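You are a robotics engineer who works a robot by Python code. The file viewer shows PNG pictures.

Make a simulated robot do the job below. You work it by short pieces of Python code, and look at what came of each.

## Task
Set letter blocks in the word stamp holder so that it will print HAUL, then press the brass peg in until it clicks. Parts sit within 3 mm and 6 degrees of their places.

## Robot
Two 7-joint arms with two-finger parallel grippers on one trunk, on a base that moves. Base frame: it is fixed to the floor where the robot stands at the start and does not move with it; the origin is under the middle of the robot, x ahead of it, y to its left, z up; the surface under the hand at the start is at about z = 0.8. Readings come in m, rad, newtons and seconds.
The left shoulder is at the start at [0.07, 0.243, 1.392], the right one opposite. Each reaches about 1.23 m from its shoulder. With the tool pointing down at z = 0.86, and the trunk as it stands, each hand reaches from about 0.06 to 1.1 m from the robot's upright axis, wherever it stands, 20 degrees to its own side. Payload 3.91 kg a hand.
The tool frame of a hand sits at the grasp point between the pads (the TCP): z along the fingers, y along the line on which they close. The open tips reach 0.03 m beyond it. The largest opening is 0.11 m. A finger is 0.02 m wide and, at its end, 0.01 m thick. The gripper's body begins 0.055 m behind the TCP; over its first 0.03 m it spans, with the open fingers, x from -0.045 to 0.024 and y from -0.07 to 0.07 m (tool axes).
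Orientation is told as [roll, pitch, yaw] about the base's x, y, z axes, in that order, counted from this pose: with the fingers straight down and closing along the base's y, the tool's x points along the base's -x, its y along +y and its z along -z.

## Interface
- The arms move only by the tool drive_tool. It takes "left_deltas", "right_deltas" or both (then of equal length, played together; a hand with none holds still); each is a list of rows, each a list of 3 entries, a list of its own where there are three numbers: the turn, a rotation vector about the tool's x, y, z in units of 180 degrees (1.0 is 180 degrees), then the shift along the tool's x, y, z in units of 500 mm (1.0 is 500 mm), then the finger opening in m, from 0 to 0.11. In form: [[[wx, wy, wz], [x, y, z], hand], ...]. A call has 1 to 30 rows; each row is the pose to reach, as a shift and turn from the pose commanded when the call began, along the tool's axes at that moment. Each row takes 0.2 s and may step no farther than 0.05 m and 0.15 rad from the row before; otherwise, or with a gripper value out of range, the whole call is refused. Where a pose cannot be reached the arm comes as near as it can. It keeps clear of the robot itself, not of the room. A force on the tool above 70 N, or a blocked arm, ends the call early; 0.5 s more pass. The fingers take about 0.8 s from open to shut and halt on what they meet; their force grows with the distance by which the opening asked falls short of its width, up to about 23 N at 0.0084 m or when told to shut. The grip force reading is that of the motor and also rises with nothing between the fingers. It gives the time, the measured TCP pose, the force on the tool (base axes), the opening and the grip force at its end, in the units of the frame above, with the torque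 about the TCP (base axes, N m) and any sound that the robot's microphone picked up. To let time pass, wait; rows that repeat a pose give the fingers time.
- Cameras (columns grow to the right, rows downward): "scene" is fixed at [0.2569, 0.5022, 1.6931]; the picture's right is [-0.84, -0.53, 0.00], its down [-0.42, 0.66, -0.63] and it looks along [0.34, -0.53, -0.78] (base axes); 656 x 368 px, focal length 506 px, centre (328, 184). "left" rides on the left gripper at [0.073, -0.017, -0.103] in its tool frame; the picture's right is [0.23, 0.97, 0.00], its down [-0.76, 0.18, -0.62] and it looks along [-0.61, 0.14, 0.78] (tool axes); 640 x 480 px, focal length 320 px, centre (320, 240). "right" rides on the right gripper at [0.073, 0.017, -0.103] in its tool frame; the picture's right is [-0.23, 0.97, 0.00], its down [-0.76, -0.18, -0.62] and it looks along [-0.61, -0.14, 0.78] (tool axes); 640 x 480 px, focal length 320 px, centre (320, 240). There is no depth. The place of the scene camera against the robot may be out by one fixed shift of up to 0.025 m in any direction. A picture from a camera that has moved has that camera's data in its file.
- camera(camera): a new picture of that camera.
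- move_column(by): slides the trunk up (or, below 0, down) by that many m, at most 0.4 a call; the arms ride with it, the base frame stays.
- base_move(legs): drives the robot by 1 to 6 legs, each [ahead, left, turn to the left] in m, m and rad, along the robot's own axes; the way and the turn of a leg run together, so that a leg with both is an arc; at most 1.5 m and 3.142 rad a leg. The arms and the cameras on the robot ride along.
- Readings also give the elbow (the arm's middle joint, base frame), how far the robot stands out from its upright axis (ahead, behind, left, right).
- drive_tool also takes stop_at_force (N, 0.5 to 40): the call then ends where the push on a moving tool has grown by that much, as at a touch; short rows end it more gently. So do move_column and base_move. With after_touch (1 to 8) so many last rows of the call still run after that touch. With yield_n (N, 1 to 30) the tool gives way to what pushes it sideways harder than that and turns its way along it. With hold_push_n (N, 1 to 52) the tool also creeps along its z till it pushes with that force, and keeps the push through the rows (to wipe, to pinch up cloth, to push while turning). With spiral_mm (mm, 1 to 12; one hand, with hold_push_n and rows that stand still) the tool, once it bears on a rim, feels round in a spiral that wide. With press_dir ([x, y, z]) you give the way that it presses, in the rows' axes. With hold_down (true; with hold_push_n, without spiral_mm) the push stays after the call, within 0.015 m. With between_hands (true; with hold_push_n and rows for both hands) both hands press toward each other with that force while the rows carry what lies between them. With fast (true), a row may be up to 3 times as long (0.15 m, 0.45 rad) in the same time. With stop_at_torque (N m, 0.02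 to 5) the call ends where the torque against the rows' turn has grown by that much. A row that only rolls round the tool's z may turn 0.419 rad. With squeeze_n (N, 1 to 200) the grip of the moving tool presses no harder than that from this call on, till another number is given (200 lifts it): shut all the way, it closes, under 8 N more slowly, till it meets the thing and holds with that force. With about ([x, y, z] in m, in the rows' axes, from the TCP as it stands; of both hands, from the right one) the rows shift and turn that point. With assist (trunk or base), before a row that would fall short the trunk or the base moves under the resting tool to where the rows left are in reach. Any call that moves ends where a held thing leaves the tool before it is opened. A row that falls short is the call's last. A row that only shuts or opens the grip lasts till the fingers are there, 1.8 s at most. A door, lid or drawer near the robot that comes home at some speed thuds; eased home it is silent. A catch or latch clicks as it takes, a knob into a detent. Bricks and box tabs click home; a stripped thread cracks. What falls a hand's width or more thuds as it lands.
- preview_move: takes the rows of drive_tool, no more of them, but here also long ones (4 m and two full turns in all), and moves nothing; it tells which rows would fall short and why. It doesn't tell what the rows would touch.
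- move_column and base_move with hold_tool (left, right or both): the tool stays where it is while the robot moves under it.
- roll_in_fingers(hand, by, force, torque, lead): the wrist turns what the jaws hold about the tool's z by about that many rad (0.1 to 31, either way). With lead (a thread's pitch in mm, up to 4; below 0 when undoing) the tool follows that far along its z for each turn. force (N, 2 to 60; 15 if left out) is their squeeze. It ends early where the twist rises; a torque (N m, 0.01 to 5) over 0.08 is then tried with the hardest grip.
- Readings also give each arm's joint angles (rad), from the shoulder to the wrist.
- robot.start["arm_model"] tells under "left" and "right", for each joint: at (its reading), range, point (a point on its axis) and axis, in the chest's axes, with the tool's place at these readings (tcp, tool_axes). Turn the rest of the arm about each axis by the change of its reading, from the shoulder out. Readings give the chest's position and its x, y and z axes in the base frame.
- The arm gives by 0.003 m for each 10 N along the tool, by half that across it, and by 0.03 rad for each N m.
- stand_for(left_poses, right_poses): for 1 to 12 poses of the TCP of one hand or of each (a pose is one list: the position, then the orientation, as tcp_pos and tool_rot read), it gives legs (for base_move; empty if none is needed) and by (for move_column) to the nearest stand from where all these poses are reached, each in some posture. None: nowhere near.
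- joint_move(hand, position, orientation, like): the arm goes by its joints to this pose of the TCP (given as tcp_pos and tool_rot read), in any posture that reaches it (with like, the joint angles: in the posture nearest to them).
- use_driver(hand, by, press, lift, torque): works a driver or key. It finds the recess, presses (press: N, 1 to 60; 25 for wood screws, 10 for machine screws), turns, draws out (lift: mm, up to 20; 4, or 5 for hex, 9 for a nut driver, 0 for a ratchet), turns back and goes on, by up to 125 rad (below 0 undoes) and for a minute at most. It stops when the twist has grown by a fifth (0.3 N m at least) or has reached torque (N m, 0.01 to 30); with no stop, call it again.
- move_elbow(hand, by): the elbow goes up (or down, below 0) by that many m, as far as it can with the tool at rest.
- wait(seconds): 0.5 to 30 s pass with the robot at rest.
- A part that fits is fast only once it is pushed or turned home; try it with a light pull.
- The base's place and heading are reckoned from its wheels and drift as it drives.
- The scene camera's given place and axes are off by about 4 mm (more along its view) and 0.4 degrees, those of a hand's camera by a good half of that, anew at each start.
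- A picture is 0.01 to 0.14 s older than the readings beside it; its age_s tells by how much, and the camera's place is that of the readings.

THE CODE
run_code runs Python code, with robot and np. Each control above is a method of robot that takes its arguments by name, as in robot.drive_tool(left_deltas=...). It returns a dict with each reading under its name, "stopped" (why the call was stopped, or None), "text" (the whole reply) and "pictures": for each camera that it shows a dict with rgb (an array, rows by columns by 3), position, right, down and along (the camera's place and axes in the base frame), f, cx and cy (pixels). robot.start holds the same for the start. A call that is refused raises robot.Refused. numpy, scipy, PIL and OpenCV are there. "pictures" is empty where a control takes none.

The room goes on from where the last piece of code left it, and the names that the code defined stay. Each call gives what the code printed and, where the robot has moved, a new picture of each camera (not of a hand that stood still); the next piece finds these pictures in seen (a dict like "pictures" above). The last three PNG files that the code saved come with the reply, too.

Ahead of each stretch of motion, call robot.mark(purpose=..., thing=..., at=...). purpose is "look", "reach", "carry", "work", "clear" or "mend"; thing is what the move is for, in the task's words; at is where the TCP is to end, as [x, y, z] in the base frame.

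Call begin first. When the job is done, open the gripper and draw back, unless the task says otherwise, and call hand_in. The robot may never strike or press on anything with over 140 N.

Request:
begin()

```text
The code runs in /workdir/runs/start0.
time_s: 0.0
left_tcp_pos: [0.6792, 0.4277, 1.0703]
left_tool_rot: [-0.001, 0.002, 0.0]
left_wrist_force: [-1.3, -0.5, -0.5]
left_ft_torque: [-0.03, -0.06, -0.01]
left_opening: 0.11
left_gripper_force: 0.1
left_joint angles: [0.654, 1.073, -0.677, 1.972, 1.218, -1.751, 0.679]
left_elbow: [0.2624, 0.7058, 1.1884]
right_tcp_pos: [0.7273, -0.0748, 0.9435]
right_tool_rot: [-0.001, 0.003, 0.0]
right_wrist_force: [-0.2, -0.8, 0.5]
right_ft_torque: [0.0, 0.04, -0.02]
right_opening: 0.1102
right_gripper_force: 0.1
right_joint angles: [0.518, 0.272, -0.607, 1.775, 0.553, -2.018, 0.719]
right_elbow: [0.3567, -0.3669, 0.9499]
trunk travel left (down, up): [-0.837, 0.103]
robot x, y, heading: [-0.0045, -0.0016, -0.002]
stands out: [0.794, 0.27, 0.809, 0.454]
chest position: [0.0107, 0.0034, 1.3912]
chest axes: [[1.0, 0.0, -0.0082], [0.0, 1.0, -0.0029], [0.0082, 0.0029, 1.0]]
at 0 s; pictures: scene, right, left
```

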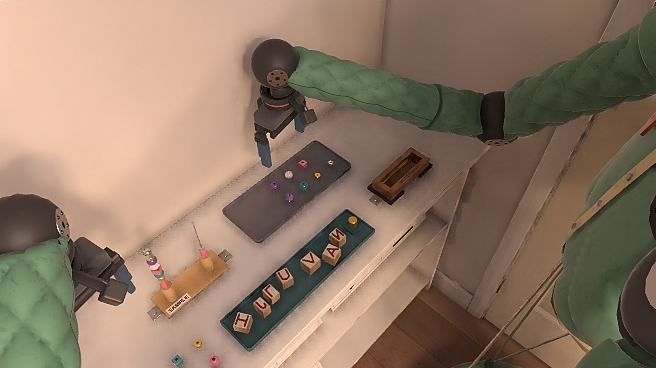

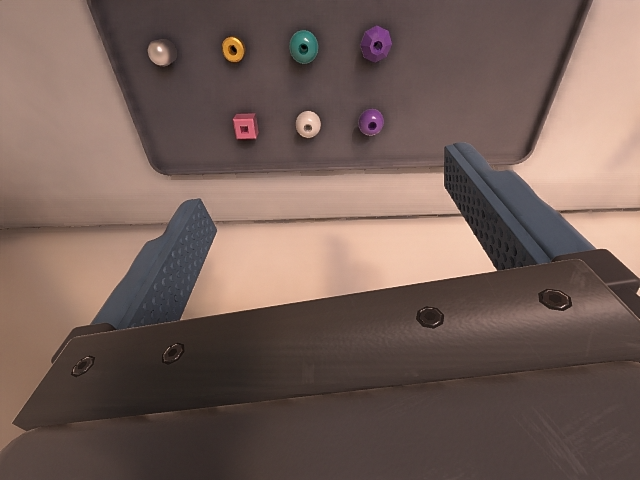

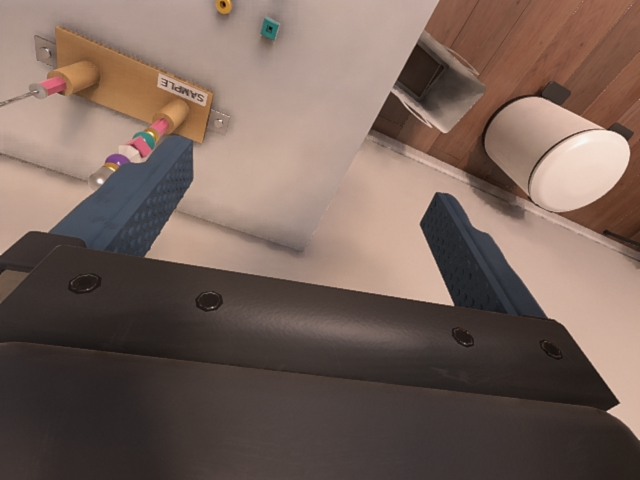

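```python
from PIL import Image
import cv2
print(robot.start.keys())
P=robot.start['pictures']
for k,v in P.items():
    print(k,{a:b for a,b in v.items() if a!='rgb'})
im=P['scene']['rgb']
def crop(im,x0,y0,x1,y1,s,name):
    c=Image.fromarray(im[y0:y1,x0:x1]).resize(((x1-x0)*s,(y1-y0)*s),Image.BICUBIC); c.save(name)
crop(im,210,195,390,360,6,'a.png')
crop(im,350,135,450,220,10,'b.png')
print(robot.start['arm_model'])
```

```text
dict_keys(['stopped', 'text', 'time_s', 'left_tcp_pos', 'left_tool_rot', 'left_wrist_force', 'left_ft_torque', 'left_opening', 'left_gripper_force', 'left_joint angles', 'left_elbow', 'right_tcp_pos', 'right_tool_rot', 'right_wrist_force', 'right_ft_torque', 'right_opening', 'right_gripper_force', 'right_joint angles', 'right_elbow', 'trunk travel left (down, up)', 'robot x, y, heading', 'stands out', 'chest position', 'chest axes', 'pictures', 'arm_model'])
scene {'position': array([0.2569, 0.5022, 1.6931]), 'right': array([-0.845 , -0.5348,  0.    ]), 'down': array([-0.4166,  0.6582, -0.627 ]), 'along': array([ 0.3353, -0.5298, -0.779 ]), 'f': 505.5, 'cx': 328.0, 'cy': 184.0, 'age_s': 0.116}
right {'position': array([ 0.6531, -0.0579,  1.0459]), 'right': array([ 0.2284,  0.9735, -0.0017]), 'down': array([ 0.7621, -0.1777,  0.6227]), 'along': array([ 0.606 , -0.1435, -0.7824]), 'f': 320.4, 'cx': 320.0, 'cy': 240.0, 'age_s': 0.056}
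left {'position': array([0.6054, 0.41  , 1.1744]), 'right': array([-0.2272,  0.9738, -0.0011]), 'down': array([0.7629, 0.1787, 0.6214]), 'along': array([ 0.6053,  0.1404, -0.7835]), 'f': 320.4, 'cx': 320.0, 'cy': 240.0, 'age_s': 0.035}
{'left': {'at': [0.65502, 1.07408, -0.67736, 1.97205, 1.21911, -1.75004, 0.67858], 'range': [[-1.15192, 2.96706], [-0.40143, 2.56563], [-2.56563, 2.56563], [0.03491, 2.51327], [-2.86234, 2.86234], [-2.00713, 2.00713], [-3.00197, 3.00197]], 'point': [[0.0586, 0.1518, 0.0017], [0.0586, 0.2384, 0.0019], [0.1062, 0.3812, -0.0586], [0.2526, 0.7034, -0.1981], [0.3983, 0.6303, -0.1804], [0.6574, 0.4202, -0.117], [0.6582, 0.4205, -0.172]], 'axis': [[0.0, -1.0, -0.0029], [0.788, -0.0018, 0.6156], [-0.2933, -0.8803, 0.3729], [-0.0722, -0.3685, -0.9268], [-0.763, 0.6188, -0.1867], [-0.6279, -0.7782, -0.0134], [-0.015, -0.0051, 0.9999]], 'slides': [False, False, False, False, False, False, False], 'tcp': [0.6602, 0.4212, -0.307], 'tool_axes': [[-0.9999, 0.0003, -0.015], [0.0003, 1.0, 0.0051], [0.015, 0.0051, -0.9999]]}, 'right': {'at': [0.51819, 0.27297, -0.60807, 1.7757, 0.55309, -2.01673, 0.71908], 'range': [[-1.15192, 2.96706], [-0.40143, 2.56563], [-2.56563, 2.56563], [0.03491, 2.51327], [-2.86234, 2.86234], [-2.00713, 2.00713], [-3.00197, 3.00197]], 'point': [[0.0586, -0.16, 0.0008], [0.0586, -0.2466, 0.0005], [0.1371, -0.2899, -0.1347], [0.3494, -0.3707, -0.4398], [0.4803, -0.2816, -0.397], [0.7085, -0.0806, -0.2462], [0.7093, -0.0803, -0.3011]], 'axis': [[0.0, -1.0, -0.0029], [-0.8647, 0.0015, -0.5023], [0.4837, -0.2671, -0.8334], [0.3829, -0.7917, 0.476], [0.6722, 0.5922, 0.4443], [0.6587, -0.7524, 0.0064], [0.0151, 0.0047, -0.9999]], 'slides': [False, False, False, False, False, False, False], 'tcp': [0.7114, -0.0797, -0.4361], 'tool_axes': [[-0.9999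, 0.0, -0.0151], [0.0, 1.0, 0.0047], [0.0151, 0.0047, -0.9999]]}}
at 0 s; pictures: a.png, b.png
```

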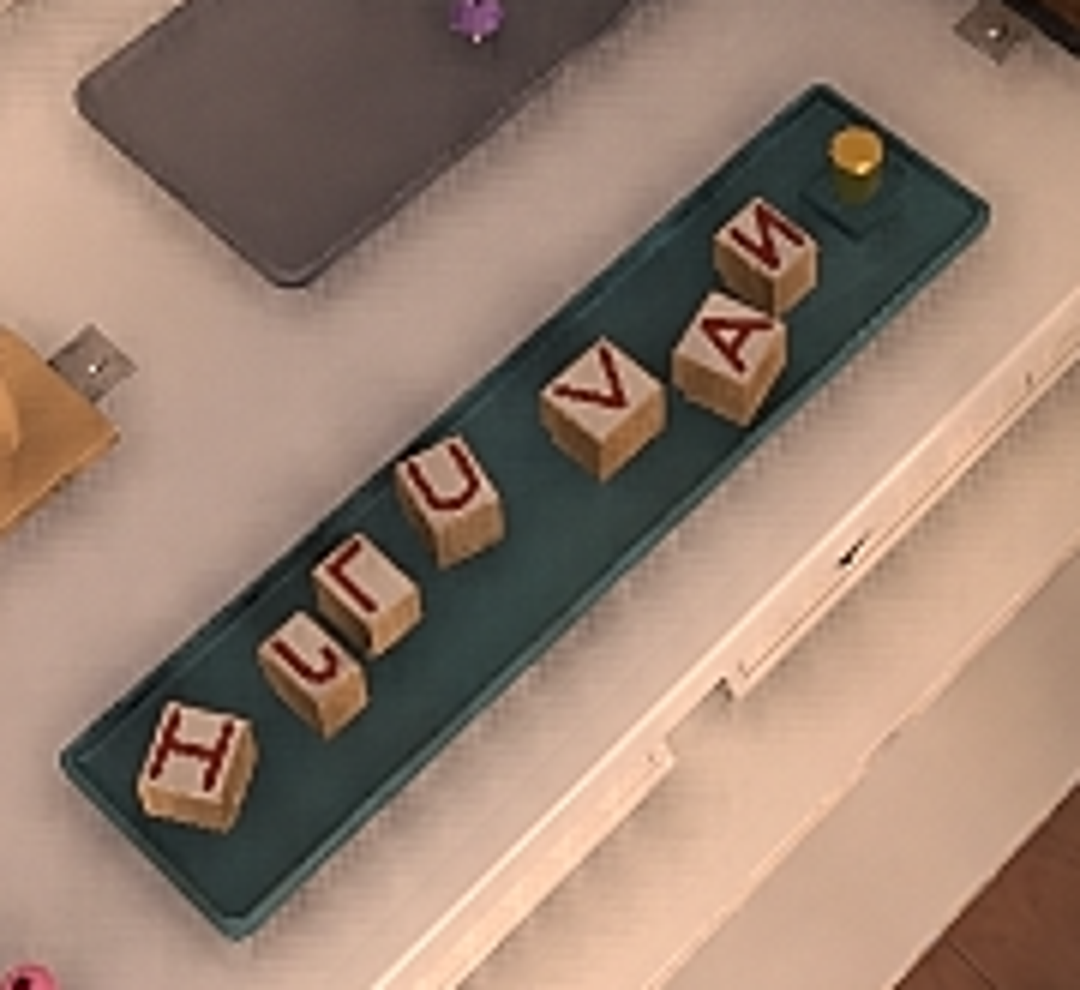

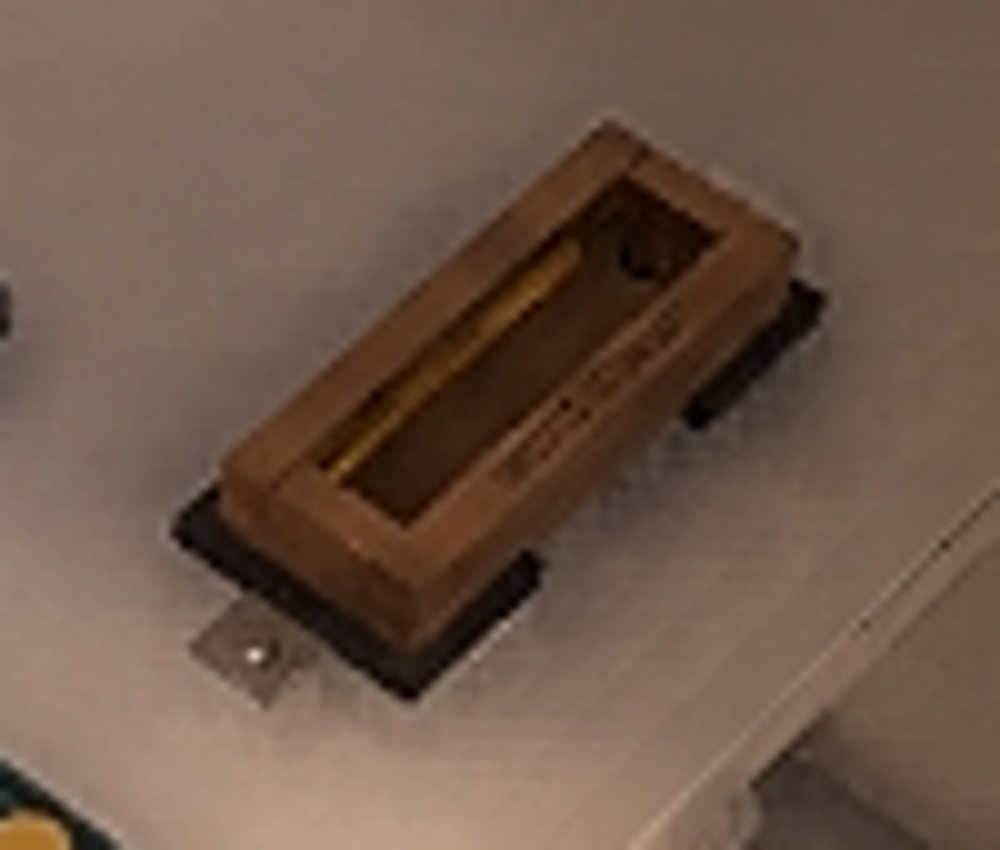

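```python
def ray(c,u,v):
    return c['along']+c['right']*(u-c['cx'])/c['f']+c['down']*(v-c['cy'])/c['f']
def hit(c,u,v,z):
    r=ray(c,u,v); return c['position']+r*(z-c['position'][2])/r[2]
def proj(c,p):
    d=np.asarray(p)-c['position']; w=d@c['along']
    return np.stack([c['cx']+c['f']*(d@c['right'])/w, c['cy']+c['f']*(d@c['down'])/w],-1)
from PIL import ImageDraw
def top(c,x0,x1,y0,y1,z,res,name,grid=0.02):
    # picture up = +x, right = -y
    xs=np.arange(x1,x0,-res); ys=np.arange(y1,y0,-res)
    X,Y=np.meshgrid(xs,ys,indexing='ij')
    uv=proj(c,np.stack([X,Y,np.full_like(X,z)],-1)).astype(np.float32)
    o=cv2.remap(c['rgb'],uv[...,0]-0.5,uv[...,1]-0.5,cv2.INTER_CUBIC)
    I=Image.fromarray(o); d=ImageDraw.Draw(I)
    if grid:
        for x in np.arange(np.ceil(x0/grid)*grid,x1,grid):
            r=(x1-x)/res; d.line([(0,r),(12,r)],fill='yellow'); d.text((14,r-5),'%.3f'%x,fill='yellow')
        for y in np.arange(np.ceil(y0/grid)*grid,y1,grid):
            q=(y1-y)/res; d.line([(q,0),(q,12)],fill='yellow'); d.text((q-12,14),'%.3f'%y,fill='yellow')
    I.save(name); return o
S0=P['scene']
top(S0,0.35,0.85,-0.4,0.4,0.82,0.0006,'a.png',0.05)
top(S0,0.42,0.60,-0.1,0.32,0.825,0.0003,'b.png')
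for n,(u,v) in dict(H=(242,319),J=(260,304),L=(268,291),U=(283,274),V=(309,259),A=(331,251),N=(338,234),peg=(353,220),hole=(414,161),holder=(401,170)).items():
    print(n,hit(S0,u,v,0.825))
```

```text
H [0.59425354 0.26093951 0.825     ]
J [0.58443266 0.22001098 0.825     ]
L [0.58769347 0.19084422 0.825     ]
U [0.58474114 0.14642949 0.825     ]
V [0.56077601 0.09201249 0.825     ]
A [0.53388132 0.05336509 0.825     ]
N [0.54320916 0.01161955 0.825     ]
peg [ 0.53497862 -0.0346619   0.825     ]
hole [ 0.50038944 -0.2505277   0.825     ]
holder [ 0.51313523 -0.21046222  0.825     ]
at 0 s; pictures: a.png, b.png
```

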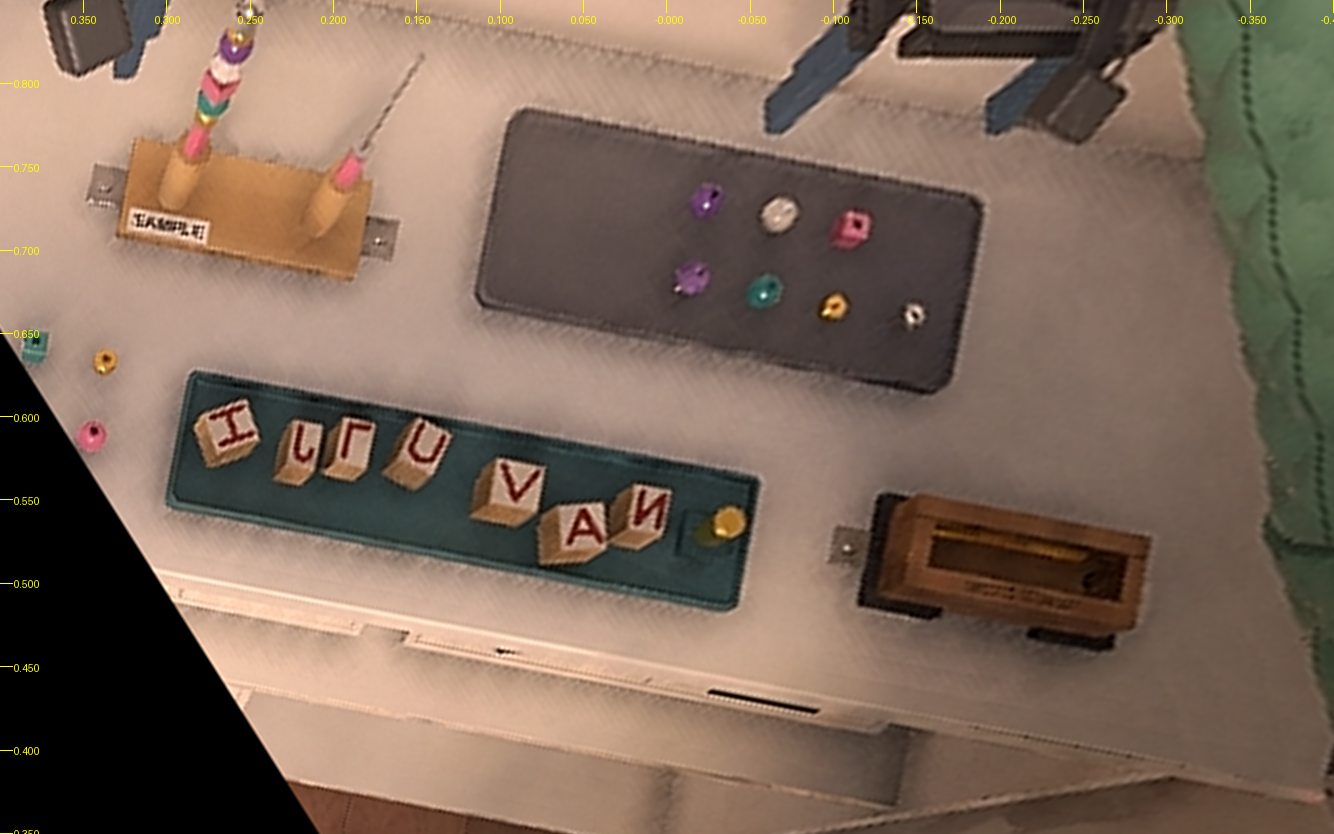

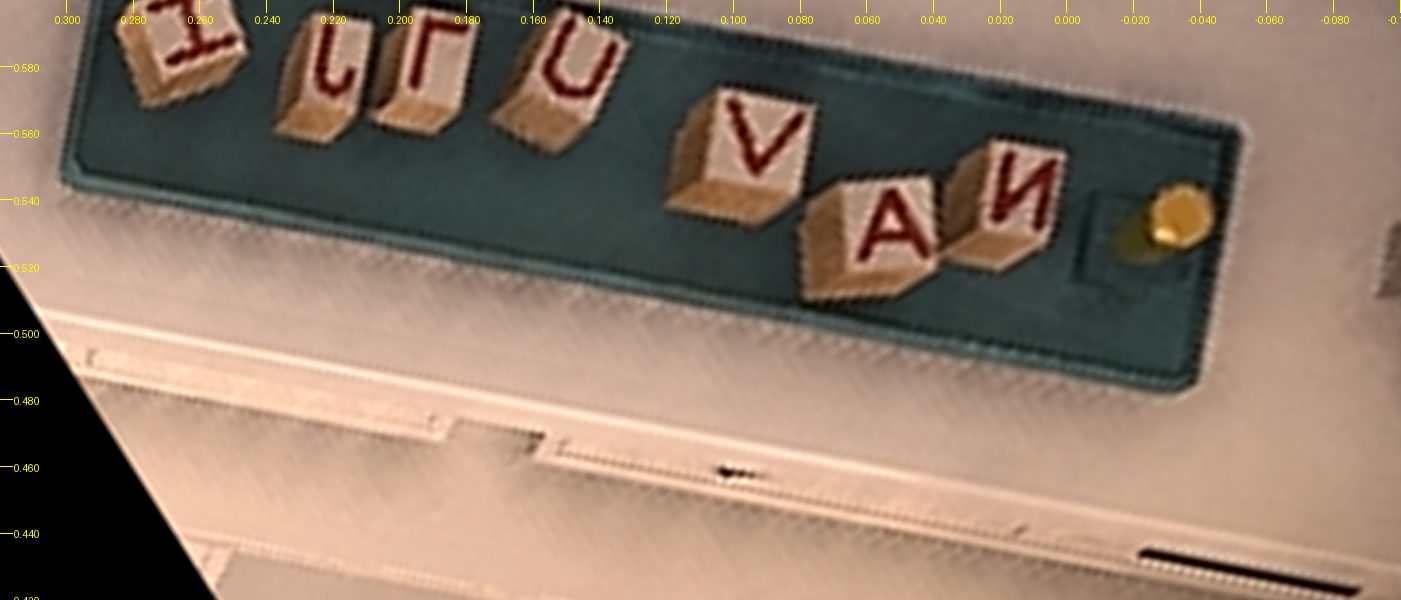

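```python
from scipy.spatial.transform import Rotation as Rot, Slerp
R0=np.diag([-1.,1,-1])
def Rof(rpy): return Rot.from_euler('xyz',rpy).as_matrix()@R0
def Ryaw(deg): return Rof([0,0,np.radians(deg)])
Rc=P['right'];Lc=P['left']
for (a,b) in [((162,52),(330.5,162.5)),((233,49),(317.5,175.5)),((304,46),(304,186.5)),((376,44),(290,197.5)),((245,127),(303,164)),((308,124),(289,174.5)),((371,122),(275,185.5))]:
    print(hit(Rc,*a,0.808).round(4),hit(S0,*b,0.808).round(4))
for (a,b) in [((47,52),(225,256)),((220,123),(155,313.5)),((224,5),(198,344)),((270,29),(177,360))]:
    print(hit(Lc,*a,0.803).round(4),hit(S0,*b,0.803).round(4))
```

```text
[ 0.6627 -0.1656  0.808 ] [ 0.6673 -0.1571  0.808 ]
[ 0.6716 -0.1202  0.808 ] [ 0.6714 -0.108   0.808 ]
[ 0.6804 -0.0752  0.808 ] [ 0.6794 -0.065   0.808 ]
[ 0.6898 -0.0302  0.808 ] [ 0.6881 -0.0228  0.808 ]
[ 0.7205 -0.1312  0.808 ] [ 0.7188 -0.1191  0.808 ]
[ 0.729  -0.0852  0.808 ] [ 0.728  -0.0757  0.808 ]
[ 0.7381 -0.0398  0.808 ] [ 0.736  -0.0326  0.808 ]
[0.7191 0.1529 0.803 ] [0.7163 0.1669 0.803 ]
[0.7516 0.3259 0.803 ] [0.7474 0.3334 0.803 ]
[0.6395 0.3253 0.803 ] [0.64   0.3347 0.803 ]
[0.6485 0.3697 0.803 ] [0.652  0.3765 0.803 ]
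at 0 s; pictures: none, as the robot has not moved
```

```python
st=robot.start
cmd={'p':np.array(st['right_tcp_pos']),'R':Rof(st['right_tool_rot']),'o':0.11}
last=st
def show(r):
    print('t',r['time_s'],'pos',r['right_tcp_pos'],'rot',np.degrees(r['right_tool_rot']).round(2),'F',r['right_wrist_force'],'T',r['right_ft_torque'],'open',r['right_opening'],'gf',r['right_gripper_force'],'stopped',r['stopped'])
    print('   joints',r['right_joint angles'],'elbow',r['right_elbow'], [l for l in r['text'].split('\n') if 'sound' in l.lower() or 'click' in l.lower() or 'heard' in l.lower()])
def row(p,R,o):
    w=Rot.from_matrix(cmd['R'].T@R).as_rotvec()/np.pi
    s=cmd['R'].T@(np.asarray(p)-cmd['p'])/0.5
    return [w.tolist(),s.tolist(),float(o)]
def ease(n):
    t=(np.arange(n)+0.5)/n
    v=np.minimum(1,np.minimum(t,1-t)/0.25); s=np.cumsum(v); return s/s[-1]
def line(p,R=None,o=None,step=0.04,astep=0.13,n=None):
    p=np.asarray(p,float); R=cmd['R'] if R is None else R; o=cmd['o'] if o is None else o
    rv=Rot.from_matrix(cmd['R'].T@R).as_rotvec()
    if n is None: n=max(2,int(np.ceil(max(np.linalg.norm(p-cmd['p'])/step,np.linalg.norm(rv)/astep)/0.75)))
    return [(cmd['p']+(p-cmd['p'])*s,cmd['R']@Rot.from_rotvec(rv*s).as_matrix(),o) for s in ease(n)]
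def play(poses,**kw):
    global last
    rows=[row(*q) for q in poses]
    r=robot.drive_tool(right_deltas=rows,**kw); last=r
    cmd['p'],cmd['R'],cmd['o']=np.array(poses[-1][0]),poses[-1][1],poses[-1][2]
    if r['stopped'] or 'hold_push_n' in kw or 'yield_n' in kw:
        cmd['p']=np.array(r['right_tcp_pos']); cmd['R']=Rof(r['right_tool_rot'])
    show(r); return r
def prev(poses):
    print(robot.preview_move(right_deltas=[row(*q) for q in poses])['text'])
tgt=[0.585,0.08,0.925]
ps=line(tgt,Ryaw(82),0.06)
prev(ps)
robot.mark(purpose='reach',thing='letter block L',at=[0.587,0.18,0.85])
r=play(ps); print(r['text'])
```

```text
every row is in reach
t 1.3 pos [0.7149, -0.0614, 0.9411] rot [-0.4  -0.17  5.67] F [-0.2, 0.2, -0.5] T [-0.01, 0.01, -0.01] open 0.0603 gf 0.0 stopped stopped in row 4 (right hand): the arm was blocked; the commanded pose is now the measured one
   joints [0.562, 0.325, -0.71, 1.792, 0.634, -1.976, 0.719] elbow [0.3699, -0.3911, 0.9663] []
time_s: 1.3
left_tcp_pos: [0.6779, 0.4268, 1.0712]
left_tool_rot: [-0.003, 0.002, 0.0]
left_wrist_force: [1.0, -0.3, 0.0]
left_ft_torque: [-0.02, 0.04, 0.01]
left_opening: 0.11
left_gripper_force: 0.0
left_joint angles: [0.654, 1.075, -0.677, 1.972, 1.22, -1.751, 0.679]
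left_elbow: [0.2625, 0.7068, 1.191]
right_tcp_pos: [0.7149, -0.0614, 0.9411]
right_tool_rot: [-0.007, -0.003, 0.099]
right_wrist_force: [-0.2, 0.2, -0.5]
right_ft_torque: [-0.01, 0.01, -0.01]
right_opening: 0.0603
right_gripper_force: 0.0
right_joint angles: [0.562, 0.325, -0.71, 1.792, 0.634, -1.976, 0.719]
right_elbow: [0.3699, -0.3911, 0.9663]
right joints allow a turn about the tool's z of: [2.269, -4.014]
the right forearm leant on something, up to 29 N
trunk travel left (down, up): [-0.837, 0.103]
robot x, y, heading: [-0.0045, -0.0016, -0.002]
stands out: [0.782, 0.27, 0.809, 0.48]
chest position: [0.0108, 0.0032, 1.3915]
chest axes: [[1.0, -0.0002, -0.0082], [0.0002, 1.0, -0.0028], [0.0082, 0.0028, 1.0]]
stops so far: 1
stopped in row 4 (right hand): the arm was blocked; the commanded pose is now the measured one
at 1 s; pictures: scene, right
```

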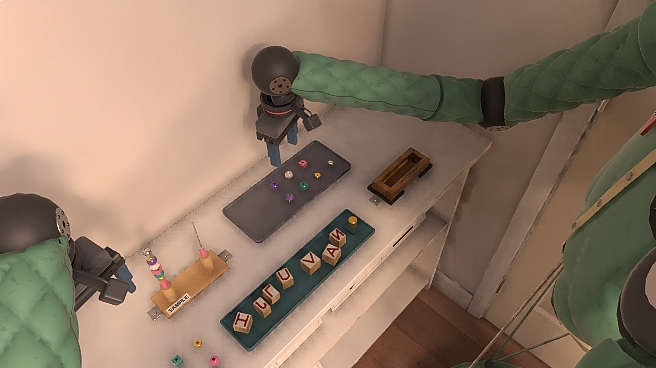

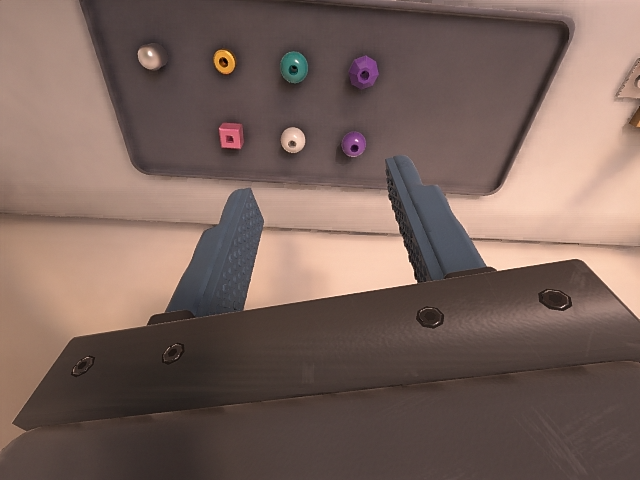

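```python
S1=seen['scene']
g=(255*(S1['rgb']/255.)**0.6).astype(np.uint8)
crop(g,328,0,656,368,4,'a.png')
for uv in [(432,287),(470,317),(500,338),(535,362)]:
    print('floor edge',uv,hit(S1,*uv,0).round(3))
for uv in [(490,147),(470,168),(340,108),(215,197)]:
    print('table',uv,hit(S1,*uv,0.8).round(3))
top(Lc,0.0,1.3,0.2,2.4,0.0,0.002,'b.png',0.2)
```

```text
floor edge (432, 287) [ 0.4   -0.442  0.   ]
floor edge (470, 317) [ 0.236 -0.407  0.   ]
floor edge (500, 338) [ 0.119 -0.39   0.   ]
floor edge (535, 362) [-0.01  -0.373  0.   ]
table (490, 147) [ 0.373 -0.411  0.8  ]
table (470, 168) [ 0.388 -0.322  0.8  ]
table (340, 108) [ 0.75  -0.334  0.8  ]
table (215, 197) [0.834 0.06  0.8  ]
at 1 s; pictures: a.png, b.png
```

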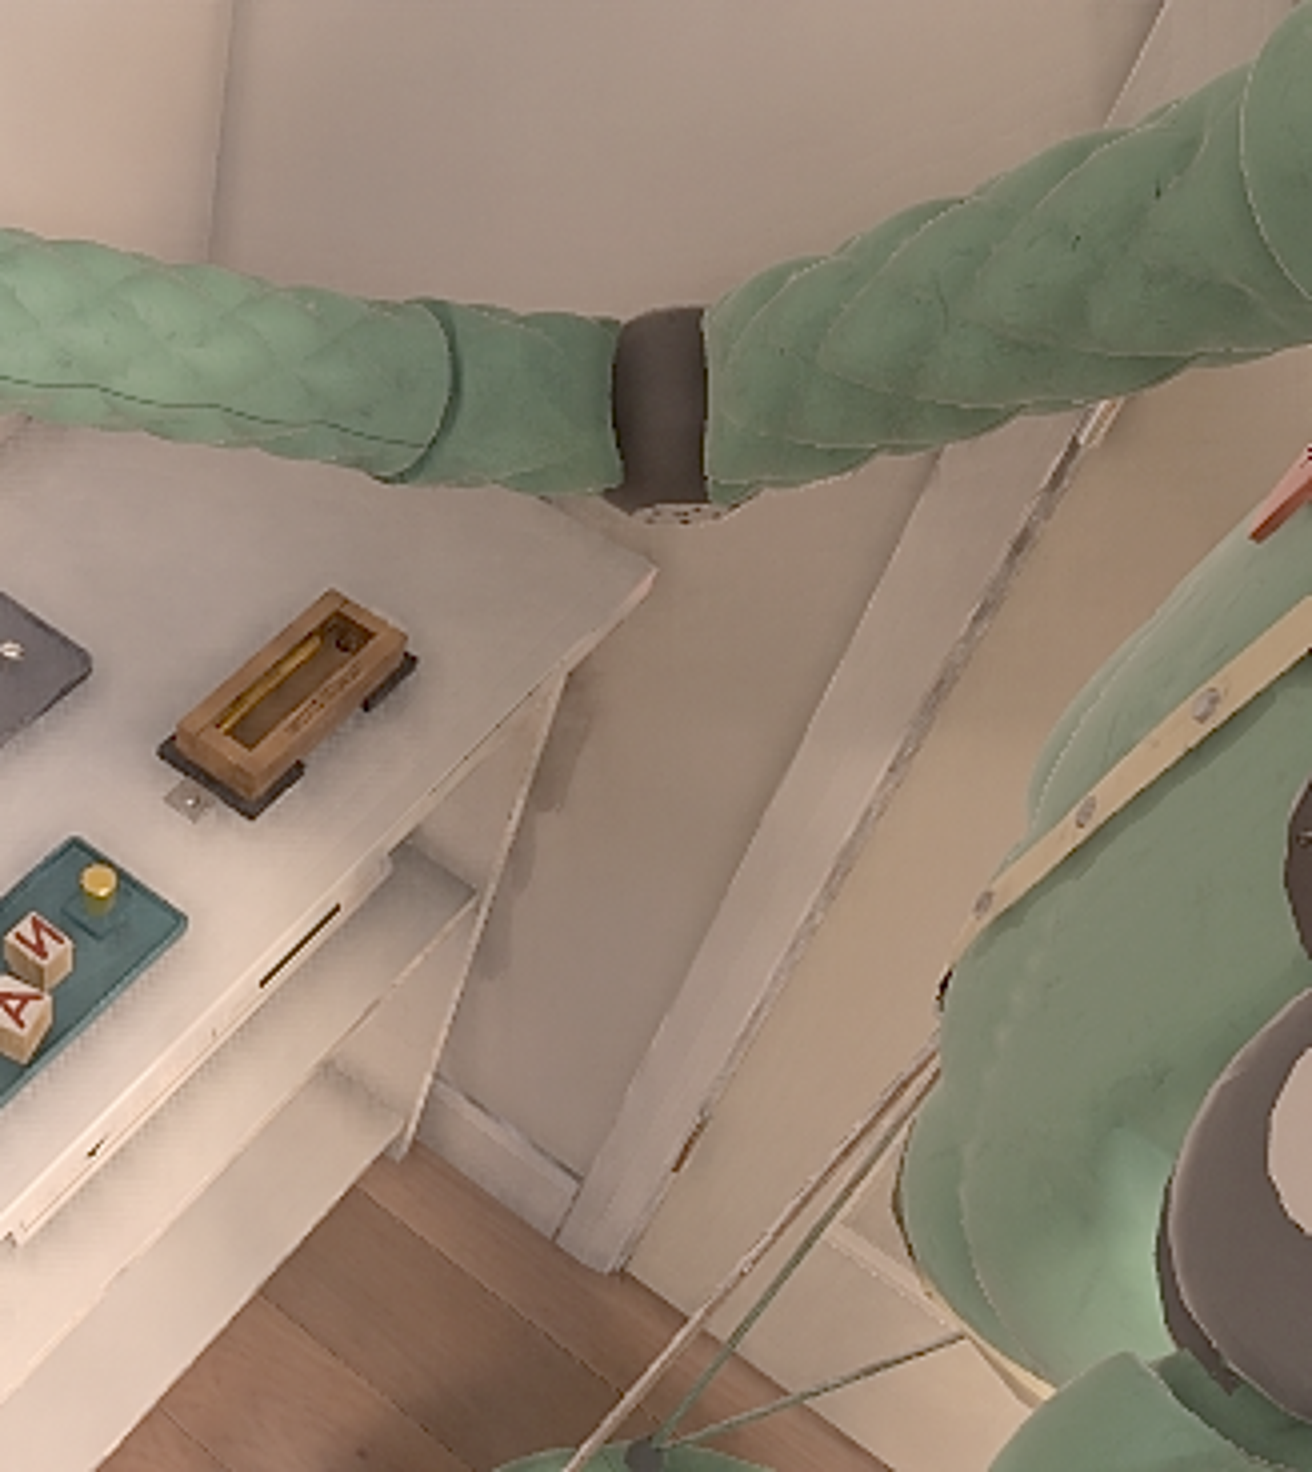

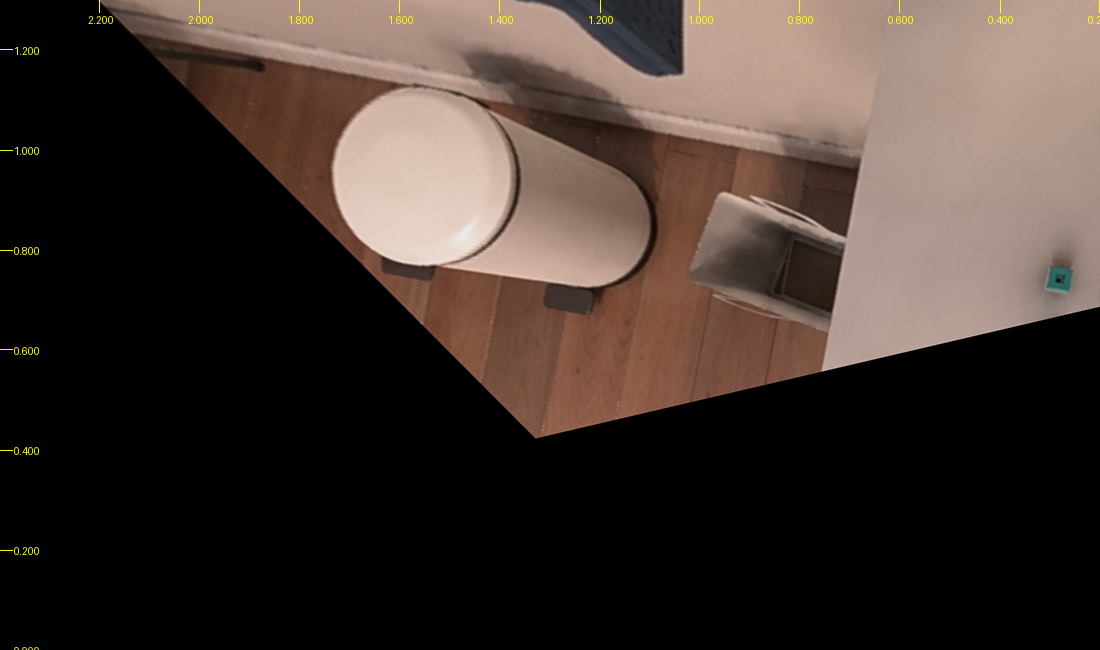

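```python
AM=robot.start['arm_model']['right']
def fk(q):
    R=np.eye(3);t=np.zeros(3);pts=[]
    for i in range(7):
        p=np.array(AM['point'][i]);a=np.array(AM['axis'][i]);a=a/np.linalg.norm(a)
        pts.append(R@p+t)
        Ri=Rot.from_rotvec(a*(q[i]-AM['at'][i])).as_matrix()
        t=R@(p-Ri@p)+t;R=R@Ri
    return R@np.array(AM['tcp'])+t, R@np.array(AM['tool_axes']).T,pts
pts=np.array(AM['point']); L1=np.linalg.norm(pts[3]-pts[1]);L2=np.linalg.norm(pts[5]-pts[3]);print(L1,L2)
nw=np.array([0.16,0.987,0]); w0=nw@np.array([0.37,-0.391,0])  # elbow centre at touch
def worst(bx,by,h,tcp):
    sh=np.array([bx,by,0])+Rot.from_euler('z',h).apply([0.074,-0.242,1.392]); w=np.array(tcp)+[0,0,0.19]
    d=np.linalg.norm(w-sh);u=(w-sh)/d;a=(L1**2-L2**2+d*d)/(2*d);rr=np.sqrt(L1**2-a*a)
    return round(nw@(sh+a*u)-rr*np.sqrt(1-(nw@u)**2)-w0,3),round(d,3)
for b in [(-0.05,0.43,-0.42),(-0.04,0.5,-0.5),(-0.02,0.5,-0.52),(0,0.5,-0.52)]:
    Rb=Rot.from_euler('z',b[2]);o=np.array([b[0],b[1],0])
    print(b,worst(*b,[0.5,-0.26,0.85]),worst(*b,[0.5,-0.26,0.92]),worst(*b,[0.59,0.2,0.86]),'rh',(o+Rb.apply([0.719,-0.06,0])).round(3),'lh',(o+Rb.apply([0.683,0.43,0])).round(3),'le',(o+Rb.apply([0.267,0.708,0])).round(3))
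def tri(obs):
    A=np.zeros((3,3));b=np.zeros(3)
    for c,u,v in obs:
        r=ray(c,u,v);r=r/np.linalg.norm(r);M=np.eye(3)-np.outer(r,r);A+=M;b+=M@c['position']
    return np.linalg.solve(A,b)
for z in (0.88,0.9,0.92): print(hit(S0,193,222,z))
R1=seen['right']
```

```text
0.5420604578826979 0.5005914302103064
(-0.05, 0.43, -0.42) (np.float64(0.011), np.float64(0.809)) (np.float64(-0.002), np.float64(0.781)) (np.float64(0.205), np.float64(0.754)) rh [0.582 0.082 0.   ] lh [0.749 0.544 0.   ] le [0.482 0.968 0.   ]
(-0.04, 0.5, -0.5) (np.float64(0.084), np.float64(0.858)) (np.float64(0.07), np.float64(0.831)) (np.float64(0.239), np.float64(0.764)) rh [0.562 0.103 0.   ] lh [0.766 0.55  0.   ] le [0.534 0.993 0.   ]
(-0.02, 0.5, -0.52) (np.float64(0.081), np.float64(0.848)) (np.float64(0.067), np.float64(0.821)) (np.float64(0.233), np.float64(0.751)) rh [0.574 0.091 0.   ] lh [0.786 0.534 0.   ] le [0.563 0.982 0.   ]
(0, 0.5, -0.52) (np.float64(0.076), np.float64(0.835)) (np.float64(0.063), np.float64(0.808)) (np.float64(0.226), np.float64(0.733)) rh [0.594 0.091 0.   ] lh [0.806 0.534 0.   ] le [0.583 0.982 0.   ]
[0.77819449 0.17002838 0.88      ]
[0.76537209 0.17819888 0.9       ]
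[0.7525497  0.18636938 0.92      ]
at 1 s; pictures: none, as the robot has not moved
```

```python
th=-0.5; D=np.array([-0.025,0.5]); 
c,s=np.cos(-th/2),np.sin(-th/2); al=np.array([[c,-s],[s,c]])@D/(np.sin(th/2)/(th/2)); print(al)
robot.mark(purpose='mend',thing='stand with the elbow clear of the side wall, hand over the letter blocks',at=[0.572,0.10,0.941])
r=robot.base_move(legs=[[float(al[0]),float(al[1]),th]]); print(r['text']); last=r
```

```text
[-0.14947698  0.48328967]
time_s: 5.3
left_tcp_pos: [0.7709, 0.5435, 1.0699]
left_tool_rot: [-0.002, 0.002, -0.509]
left_wrist_force: [0.7, -0.1, 1.0]
left_ft_torque: [0.05, -0.03, -0.02]
left_opening: 0.11
left_gripper_force: 0.1
left_joint angles: [0.653, 1.075, -0.677, 1.972, 1.22, -1.749, 0.679]
left_elbow: [0.5463, 0.9889, 1.1904]
right_tcp_pos: [0.5681, 0.0974, 0.9426]
right_tool_rot: [-0.008, -0.001, -0.407]
right_wrist_force: [-0.1, 0.5, 0.9]
right_ft_torque: [0.02, 0.04, 0.02]
right_opening: 0.0603
right_gripper_force: 0.0
right_joint angles: [0.562, 0.323, -0.71, 1.791, 0.634, -1.977, 0.719]
right_elbow: [0.1071, -0.0254, 0.9693]
trunk travel left (down, up): [-0.837, 0.103]
robot x, y, heading: [-0.0263, 0.4968, -0.504]
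stands out: [0.782, 0.27, 0.81, 0.479]
chest position: [-0.016, 0.4964, 1.3912]
chest axes: [[0.8743, -0.4853, -0.008], [0.4853, 0.8743, -0.0033], [0.0086, -0.001, 1.0]]
stops so far: 1
at 5 s; pictures: scene, right, left
```

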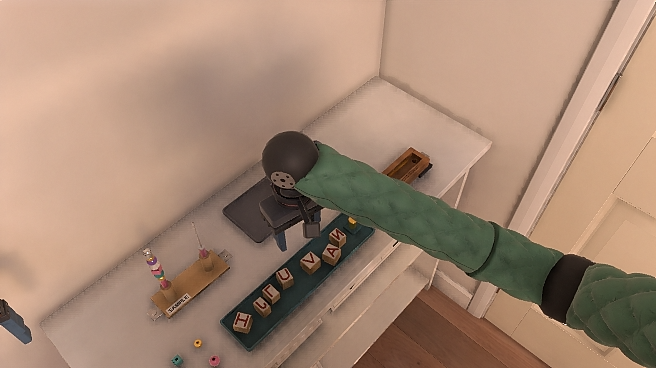

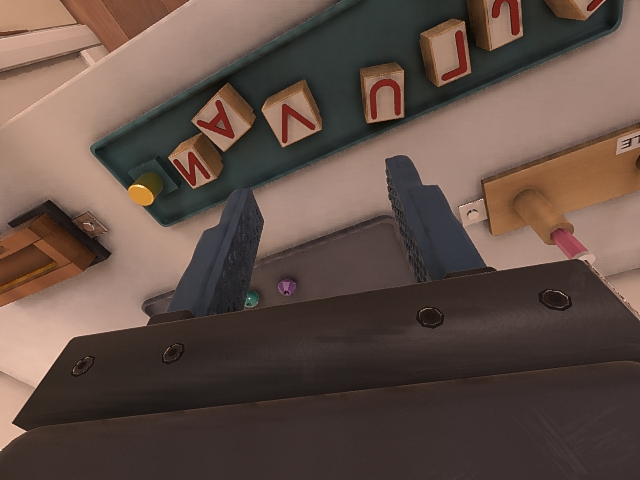

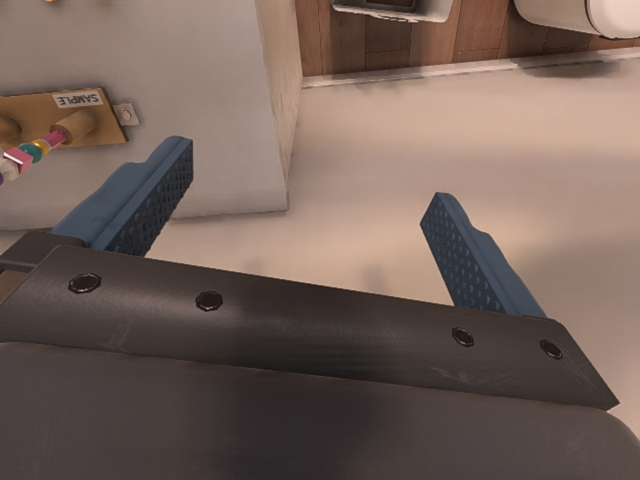

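```python
V={}
V['a']=seen['right']; c=V['a']
print({a:b for a,b in c.items() if a!='rgb'})
def gam(im,g=0.7): return (255*(im/255.)**g).astype(np.uint8)
crop(gam(c['rgb']),345,0,625,140,5,'a.png')
crop(gam(c['rgb']),110,65,340,225,6,'b.png')
crop(gam(c['rgb']),0,190,130,320,8,'c.png')
```

```text
{'position': array([0.5075, 0.1413, 1.0457]), 'right': array([ 0.5925,  0.8055, -0.0071]), 'down': array([ 0.6311, -0.4587,  0.6256]), 'along': array([ 0.5006, -0.3751, -0.7801]), 'f': 320.4, 'cx': 320.0, 'cy': 240.0, 'age_s': 0.048}
at 5 s; pictures: a.png, b.png, c.png
```

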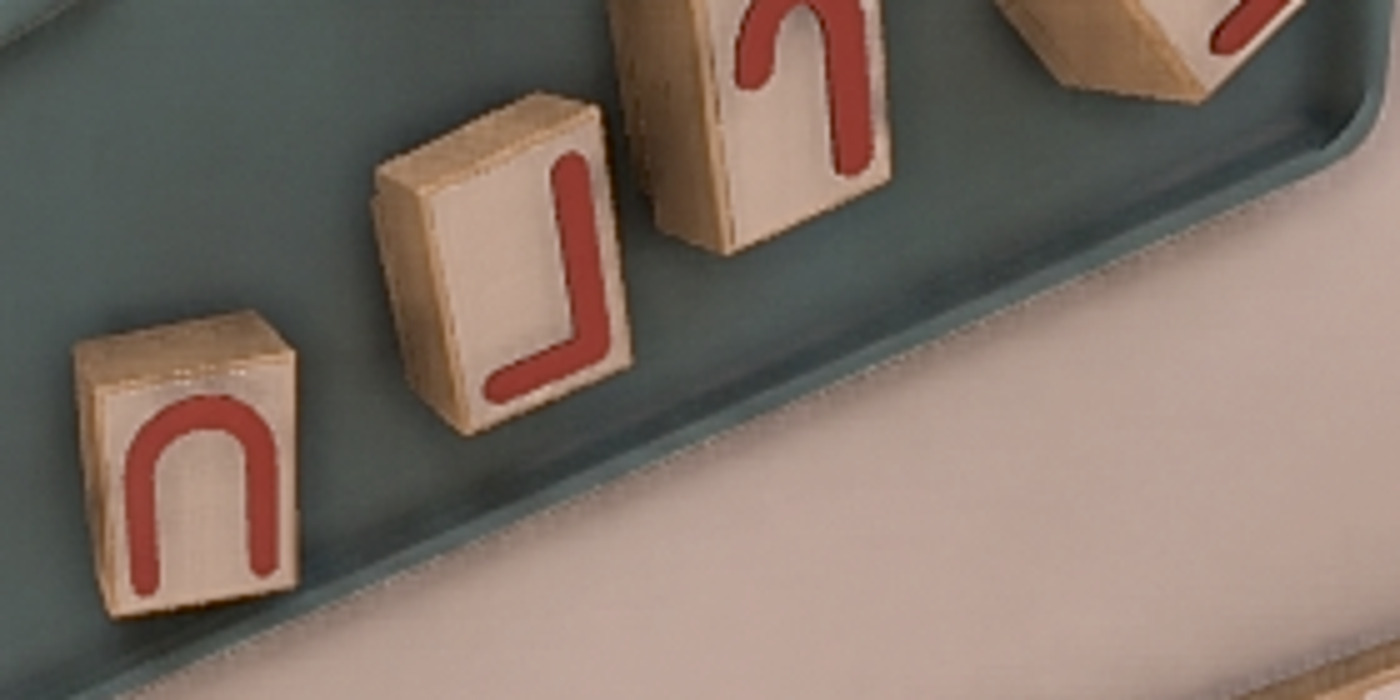

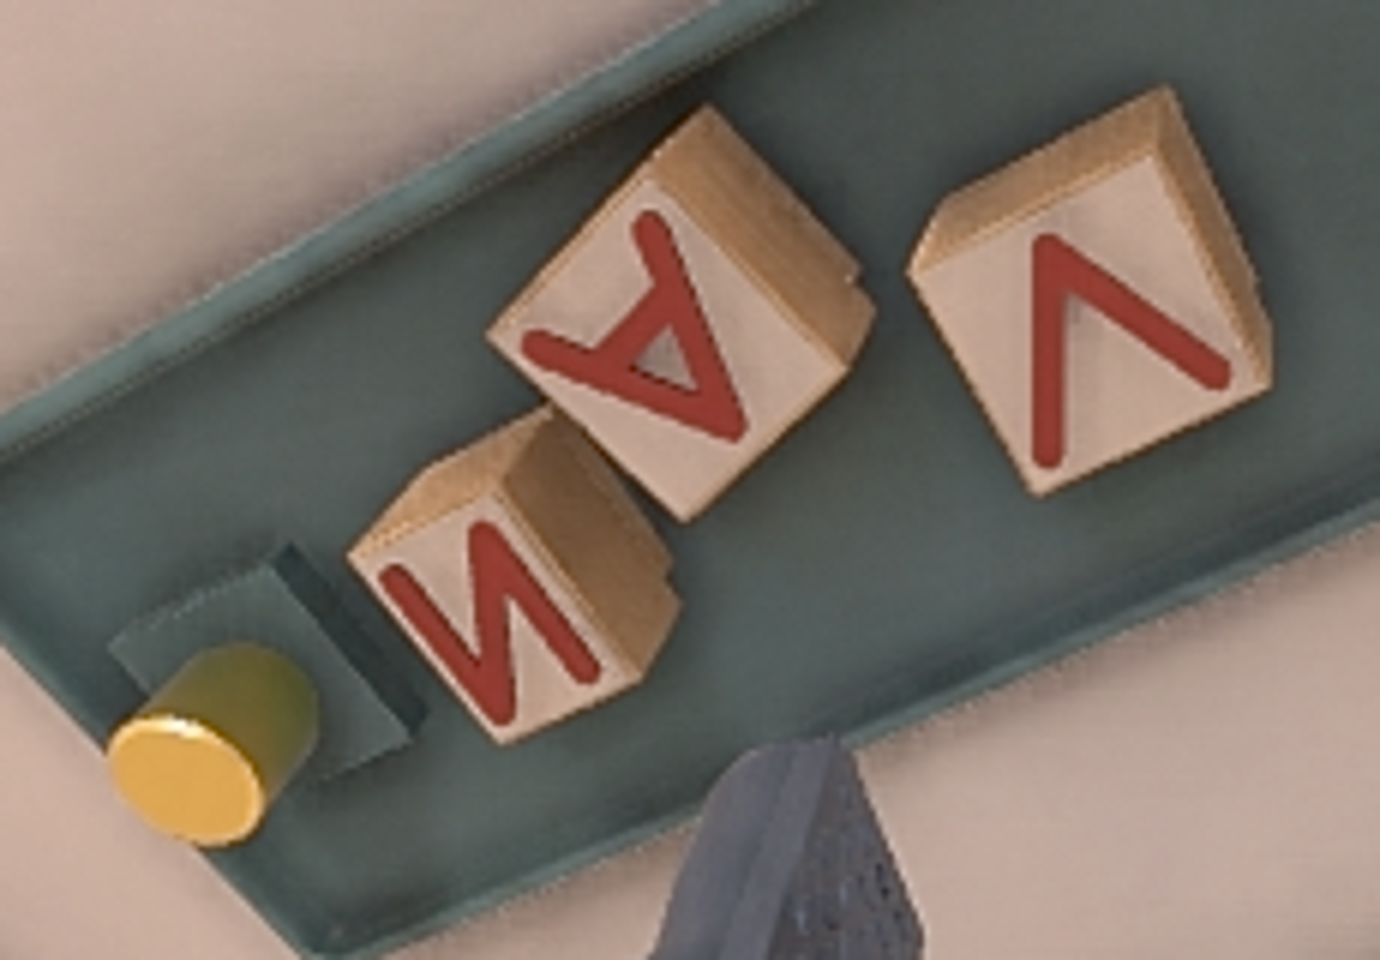

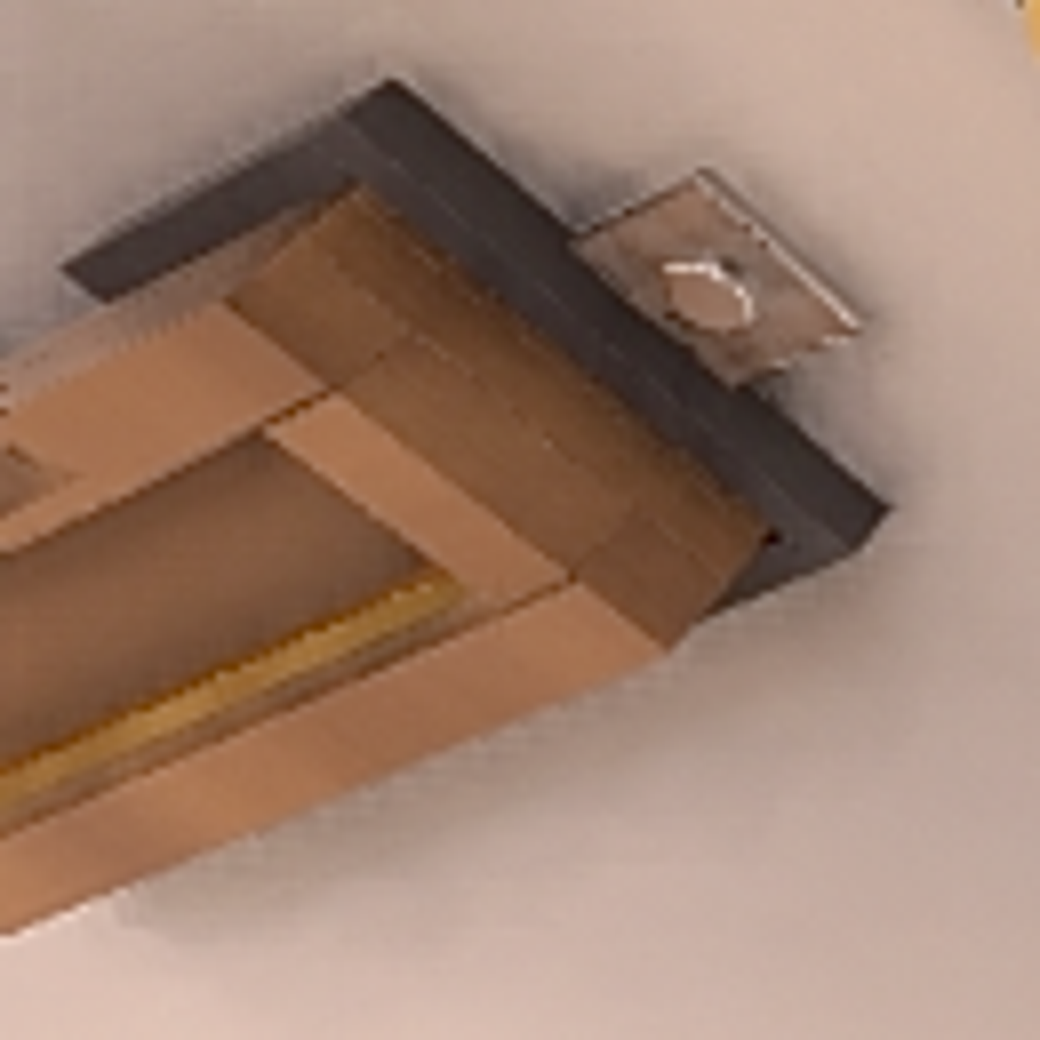

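```python
def sync(r):
    cmd['p']=np.array(r['right_tcp_pos']); cmd['R']=Rof(r['right_tool_rot'])
sync(last)
def uncrop(pts,x0,y0,s): return [(x0+a/s,y0+b/s) for a,b in pts]
def quad(c,uv,z,name=''):
    Q=np.array([hit(c,u,v,z) for u,v in uv]); e=np.roll(Q,-1,0)-Q
    print(name,'ctr',Q.mean(0).round(4),'len',(1000*np.linalg.norm(e,axis=1)).round(1),'ang',np.degrees(np.arctan2(e[:,1],e[:,0])).round(1)); return Q
La=uncrop([(424,190),(601,103),(633,362),(467,436)],345,0,5)
Ua=uncrop([(96,386),(296,350),(299,585),(113,618)],345,0,5)
Aa=uncrop([(486,333),(650,170),(846,370),(686,523)],110,65,6)
for n,uv in (('L',La),('U',Ua),('A',Aa)): quad(V['a'],uv,0.83,n)
ps=line([0.584,0.17,0.90],Ryaw(82),0.06)
prev(ps)
robot.mark(purpose='reach',thing='letter block L',at=[0.586,0.18,0.85])
r=play(ps)
```

```text
L ctr [0.5793 0.1825 0.83  ] len [19.7 28.3 20.  28.3] ang [  78.4  -13.  -101.6  166.4]
U ctr [0.577  0.1397 0.83  ] len [24.1 28.3 24.5 28.6] ang [  63.2  -26.2 -116.   153.1]
A ctr [0.5268 0.0431 0.83  ] len [27.5 27.6 28.  28.6] ang [  91.8    4.   -86.1 -177. ]
every row is in reach
t 10.1 pos [0.5821, 0.1706, 0.9002] rot [ 6.000e-02 -1.100e-01  8.199e+01] F [-0.2, 0.6, -0.2] T [0.01, -0.01, 0.03] open 0.0603 gf 0.1 stopped None
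   joints [0.885, 0.445, -1.267, 1.747, 0.962, -1.637, -0.754] elbow [0.1638, -0.1149, 1.082] []
at 10 s; pictures: scene, right
```

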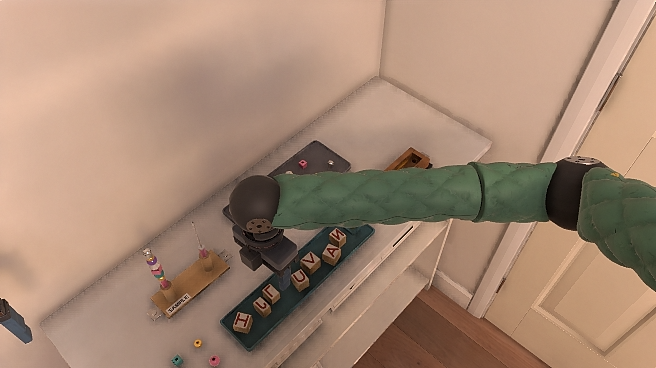

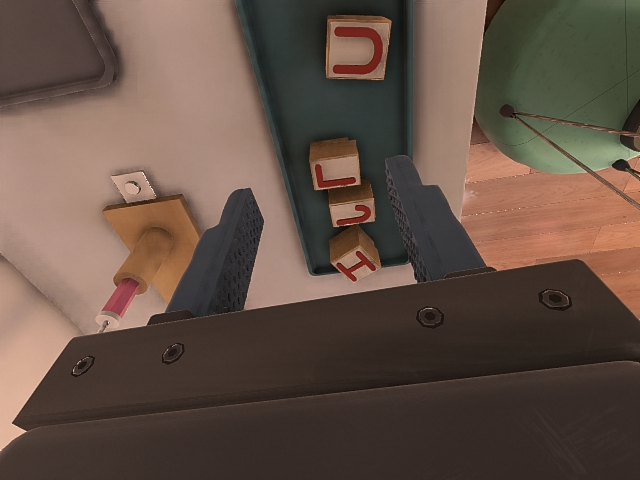

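```python
print(last['text'])
V['b']=seen['right']; c=V['b']; S2=seen['scene']
crop(gam(S2['rgb']),210,195,390,360,6,'a.png')
crop(gam(c['rgb']),280,125,430,295,7,'b.png')
crop(gam(c['rgb']),300,0,430,100,8,'c.png')
```

```text
time_s: 10.1
left_tcp_pos: [0.773, 0.5432, 1.0699]
left_tool_rot: [-0.002, 0.002, -0.509]
left_wrist_force: [-0.1, 0.9, -0.6]
left_ft_torque: [-0.01, -0.02, -0.02]
left_opening: 0.11
left_gripper_force: 0.1
left_joint angles: [0.654, 1.075, -0.675, 1.974, 1.222, -1.751, 0.679]
left_elbow: [0.5463, 0.9889, 1.1904]
right_tcp_pos: [0.5821, 0.1706, 0.9002]
right_tool_rot: [0.001, -0.002, 1.431]
right_wrist_force: [-0.2, 0.6, -0.2]
right_ft_torque: [0.01, -0.01, 0.03]
right_opening: 0.0603
right_gripper_force: 0.1
right_joint angles: [0.885, 0.445, -1.267, 1.747, 0.962, -1.637, -0.754]
right_elbow: [0.1638, -0.1149, 1.082]
right joints allow a turn about the tool's z of: [4.189, -2.443]
trunk travel left (down, up): [-0.837, 0.103]
robot x, y, heading: [-0.0263, 0.4967, -0.504]
stands out: [0.754, 0.27, 0.809, 0.526]
chest position: [-0.016, 0.495, 1.3924]
chest axes: [[0.8743, -0.4854, -0.0087], [0.4854, 0.8743, -0.0028], [0.009, -0.0017, 1.0]]
stops so far: 1
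at 10 s; pictures: a.png, b.png, c.png
```

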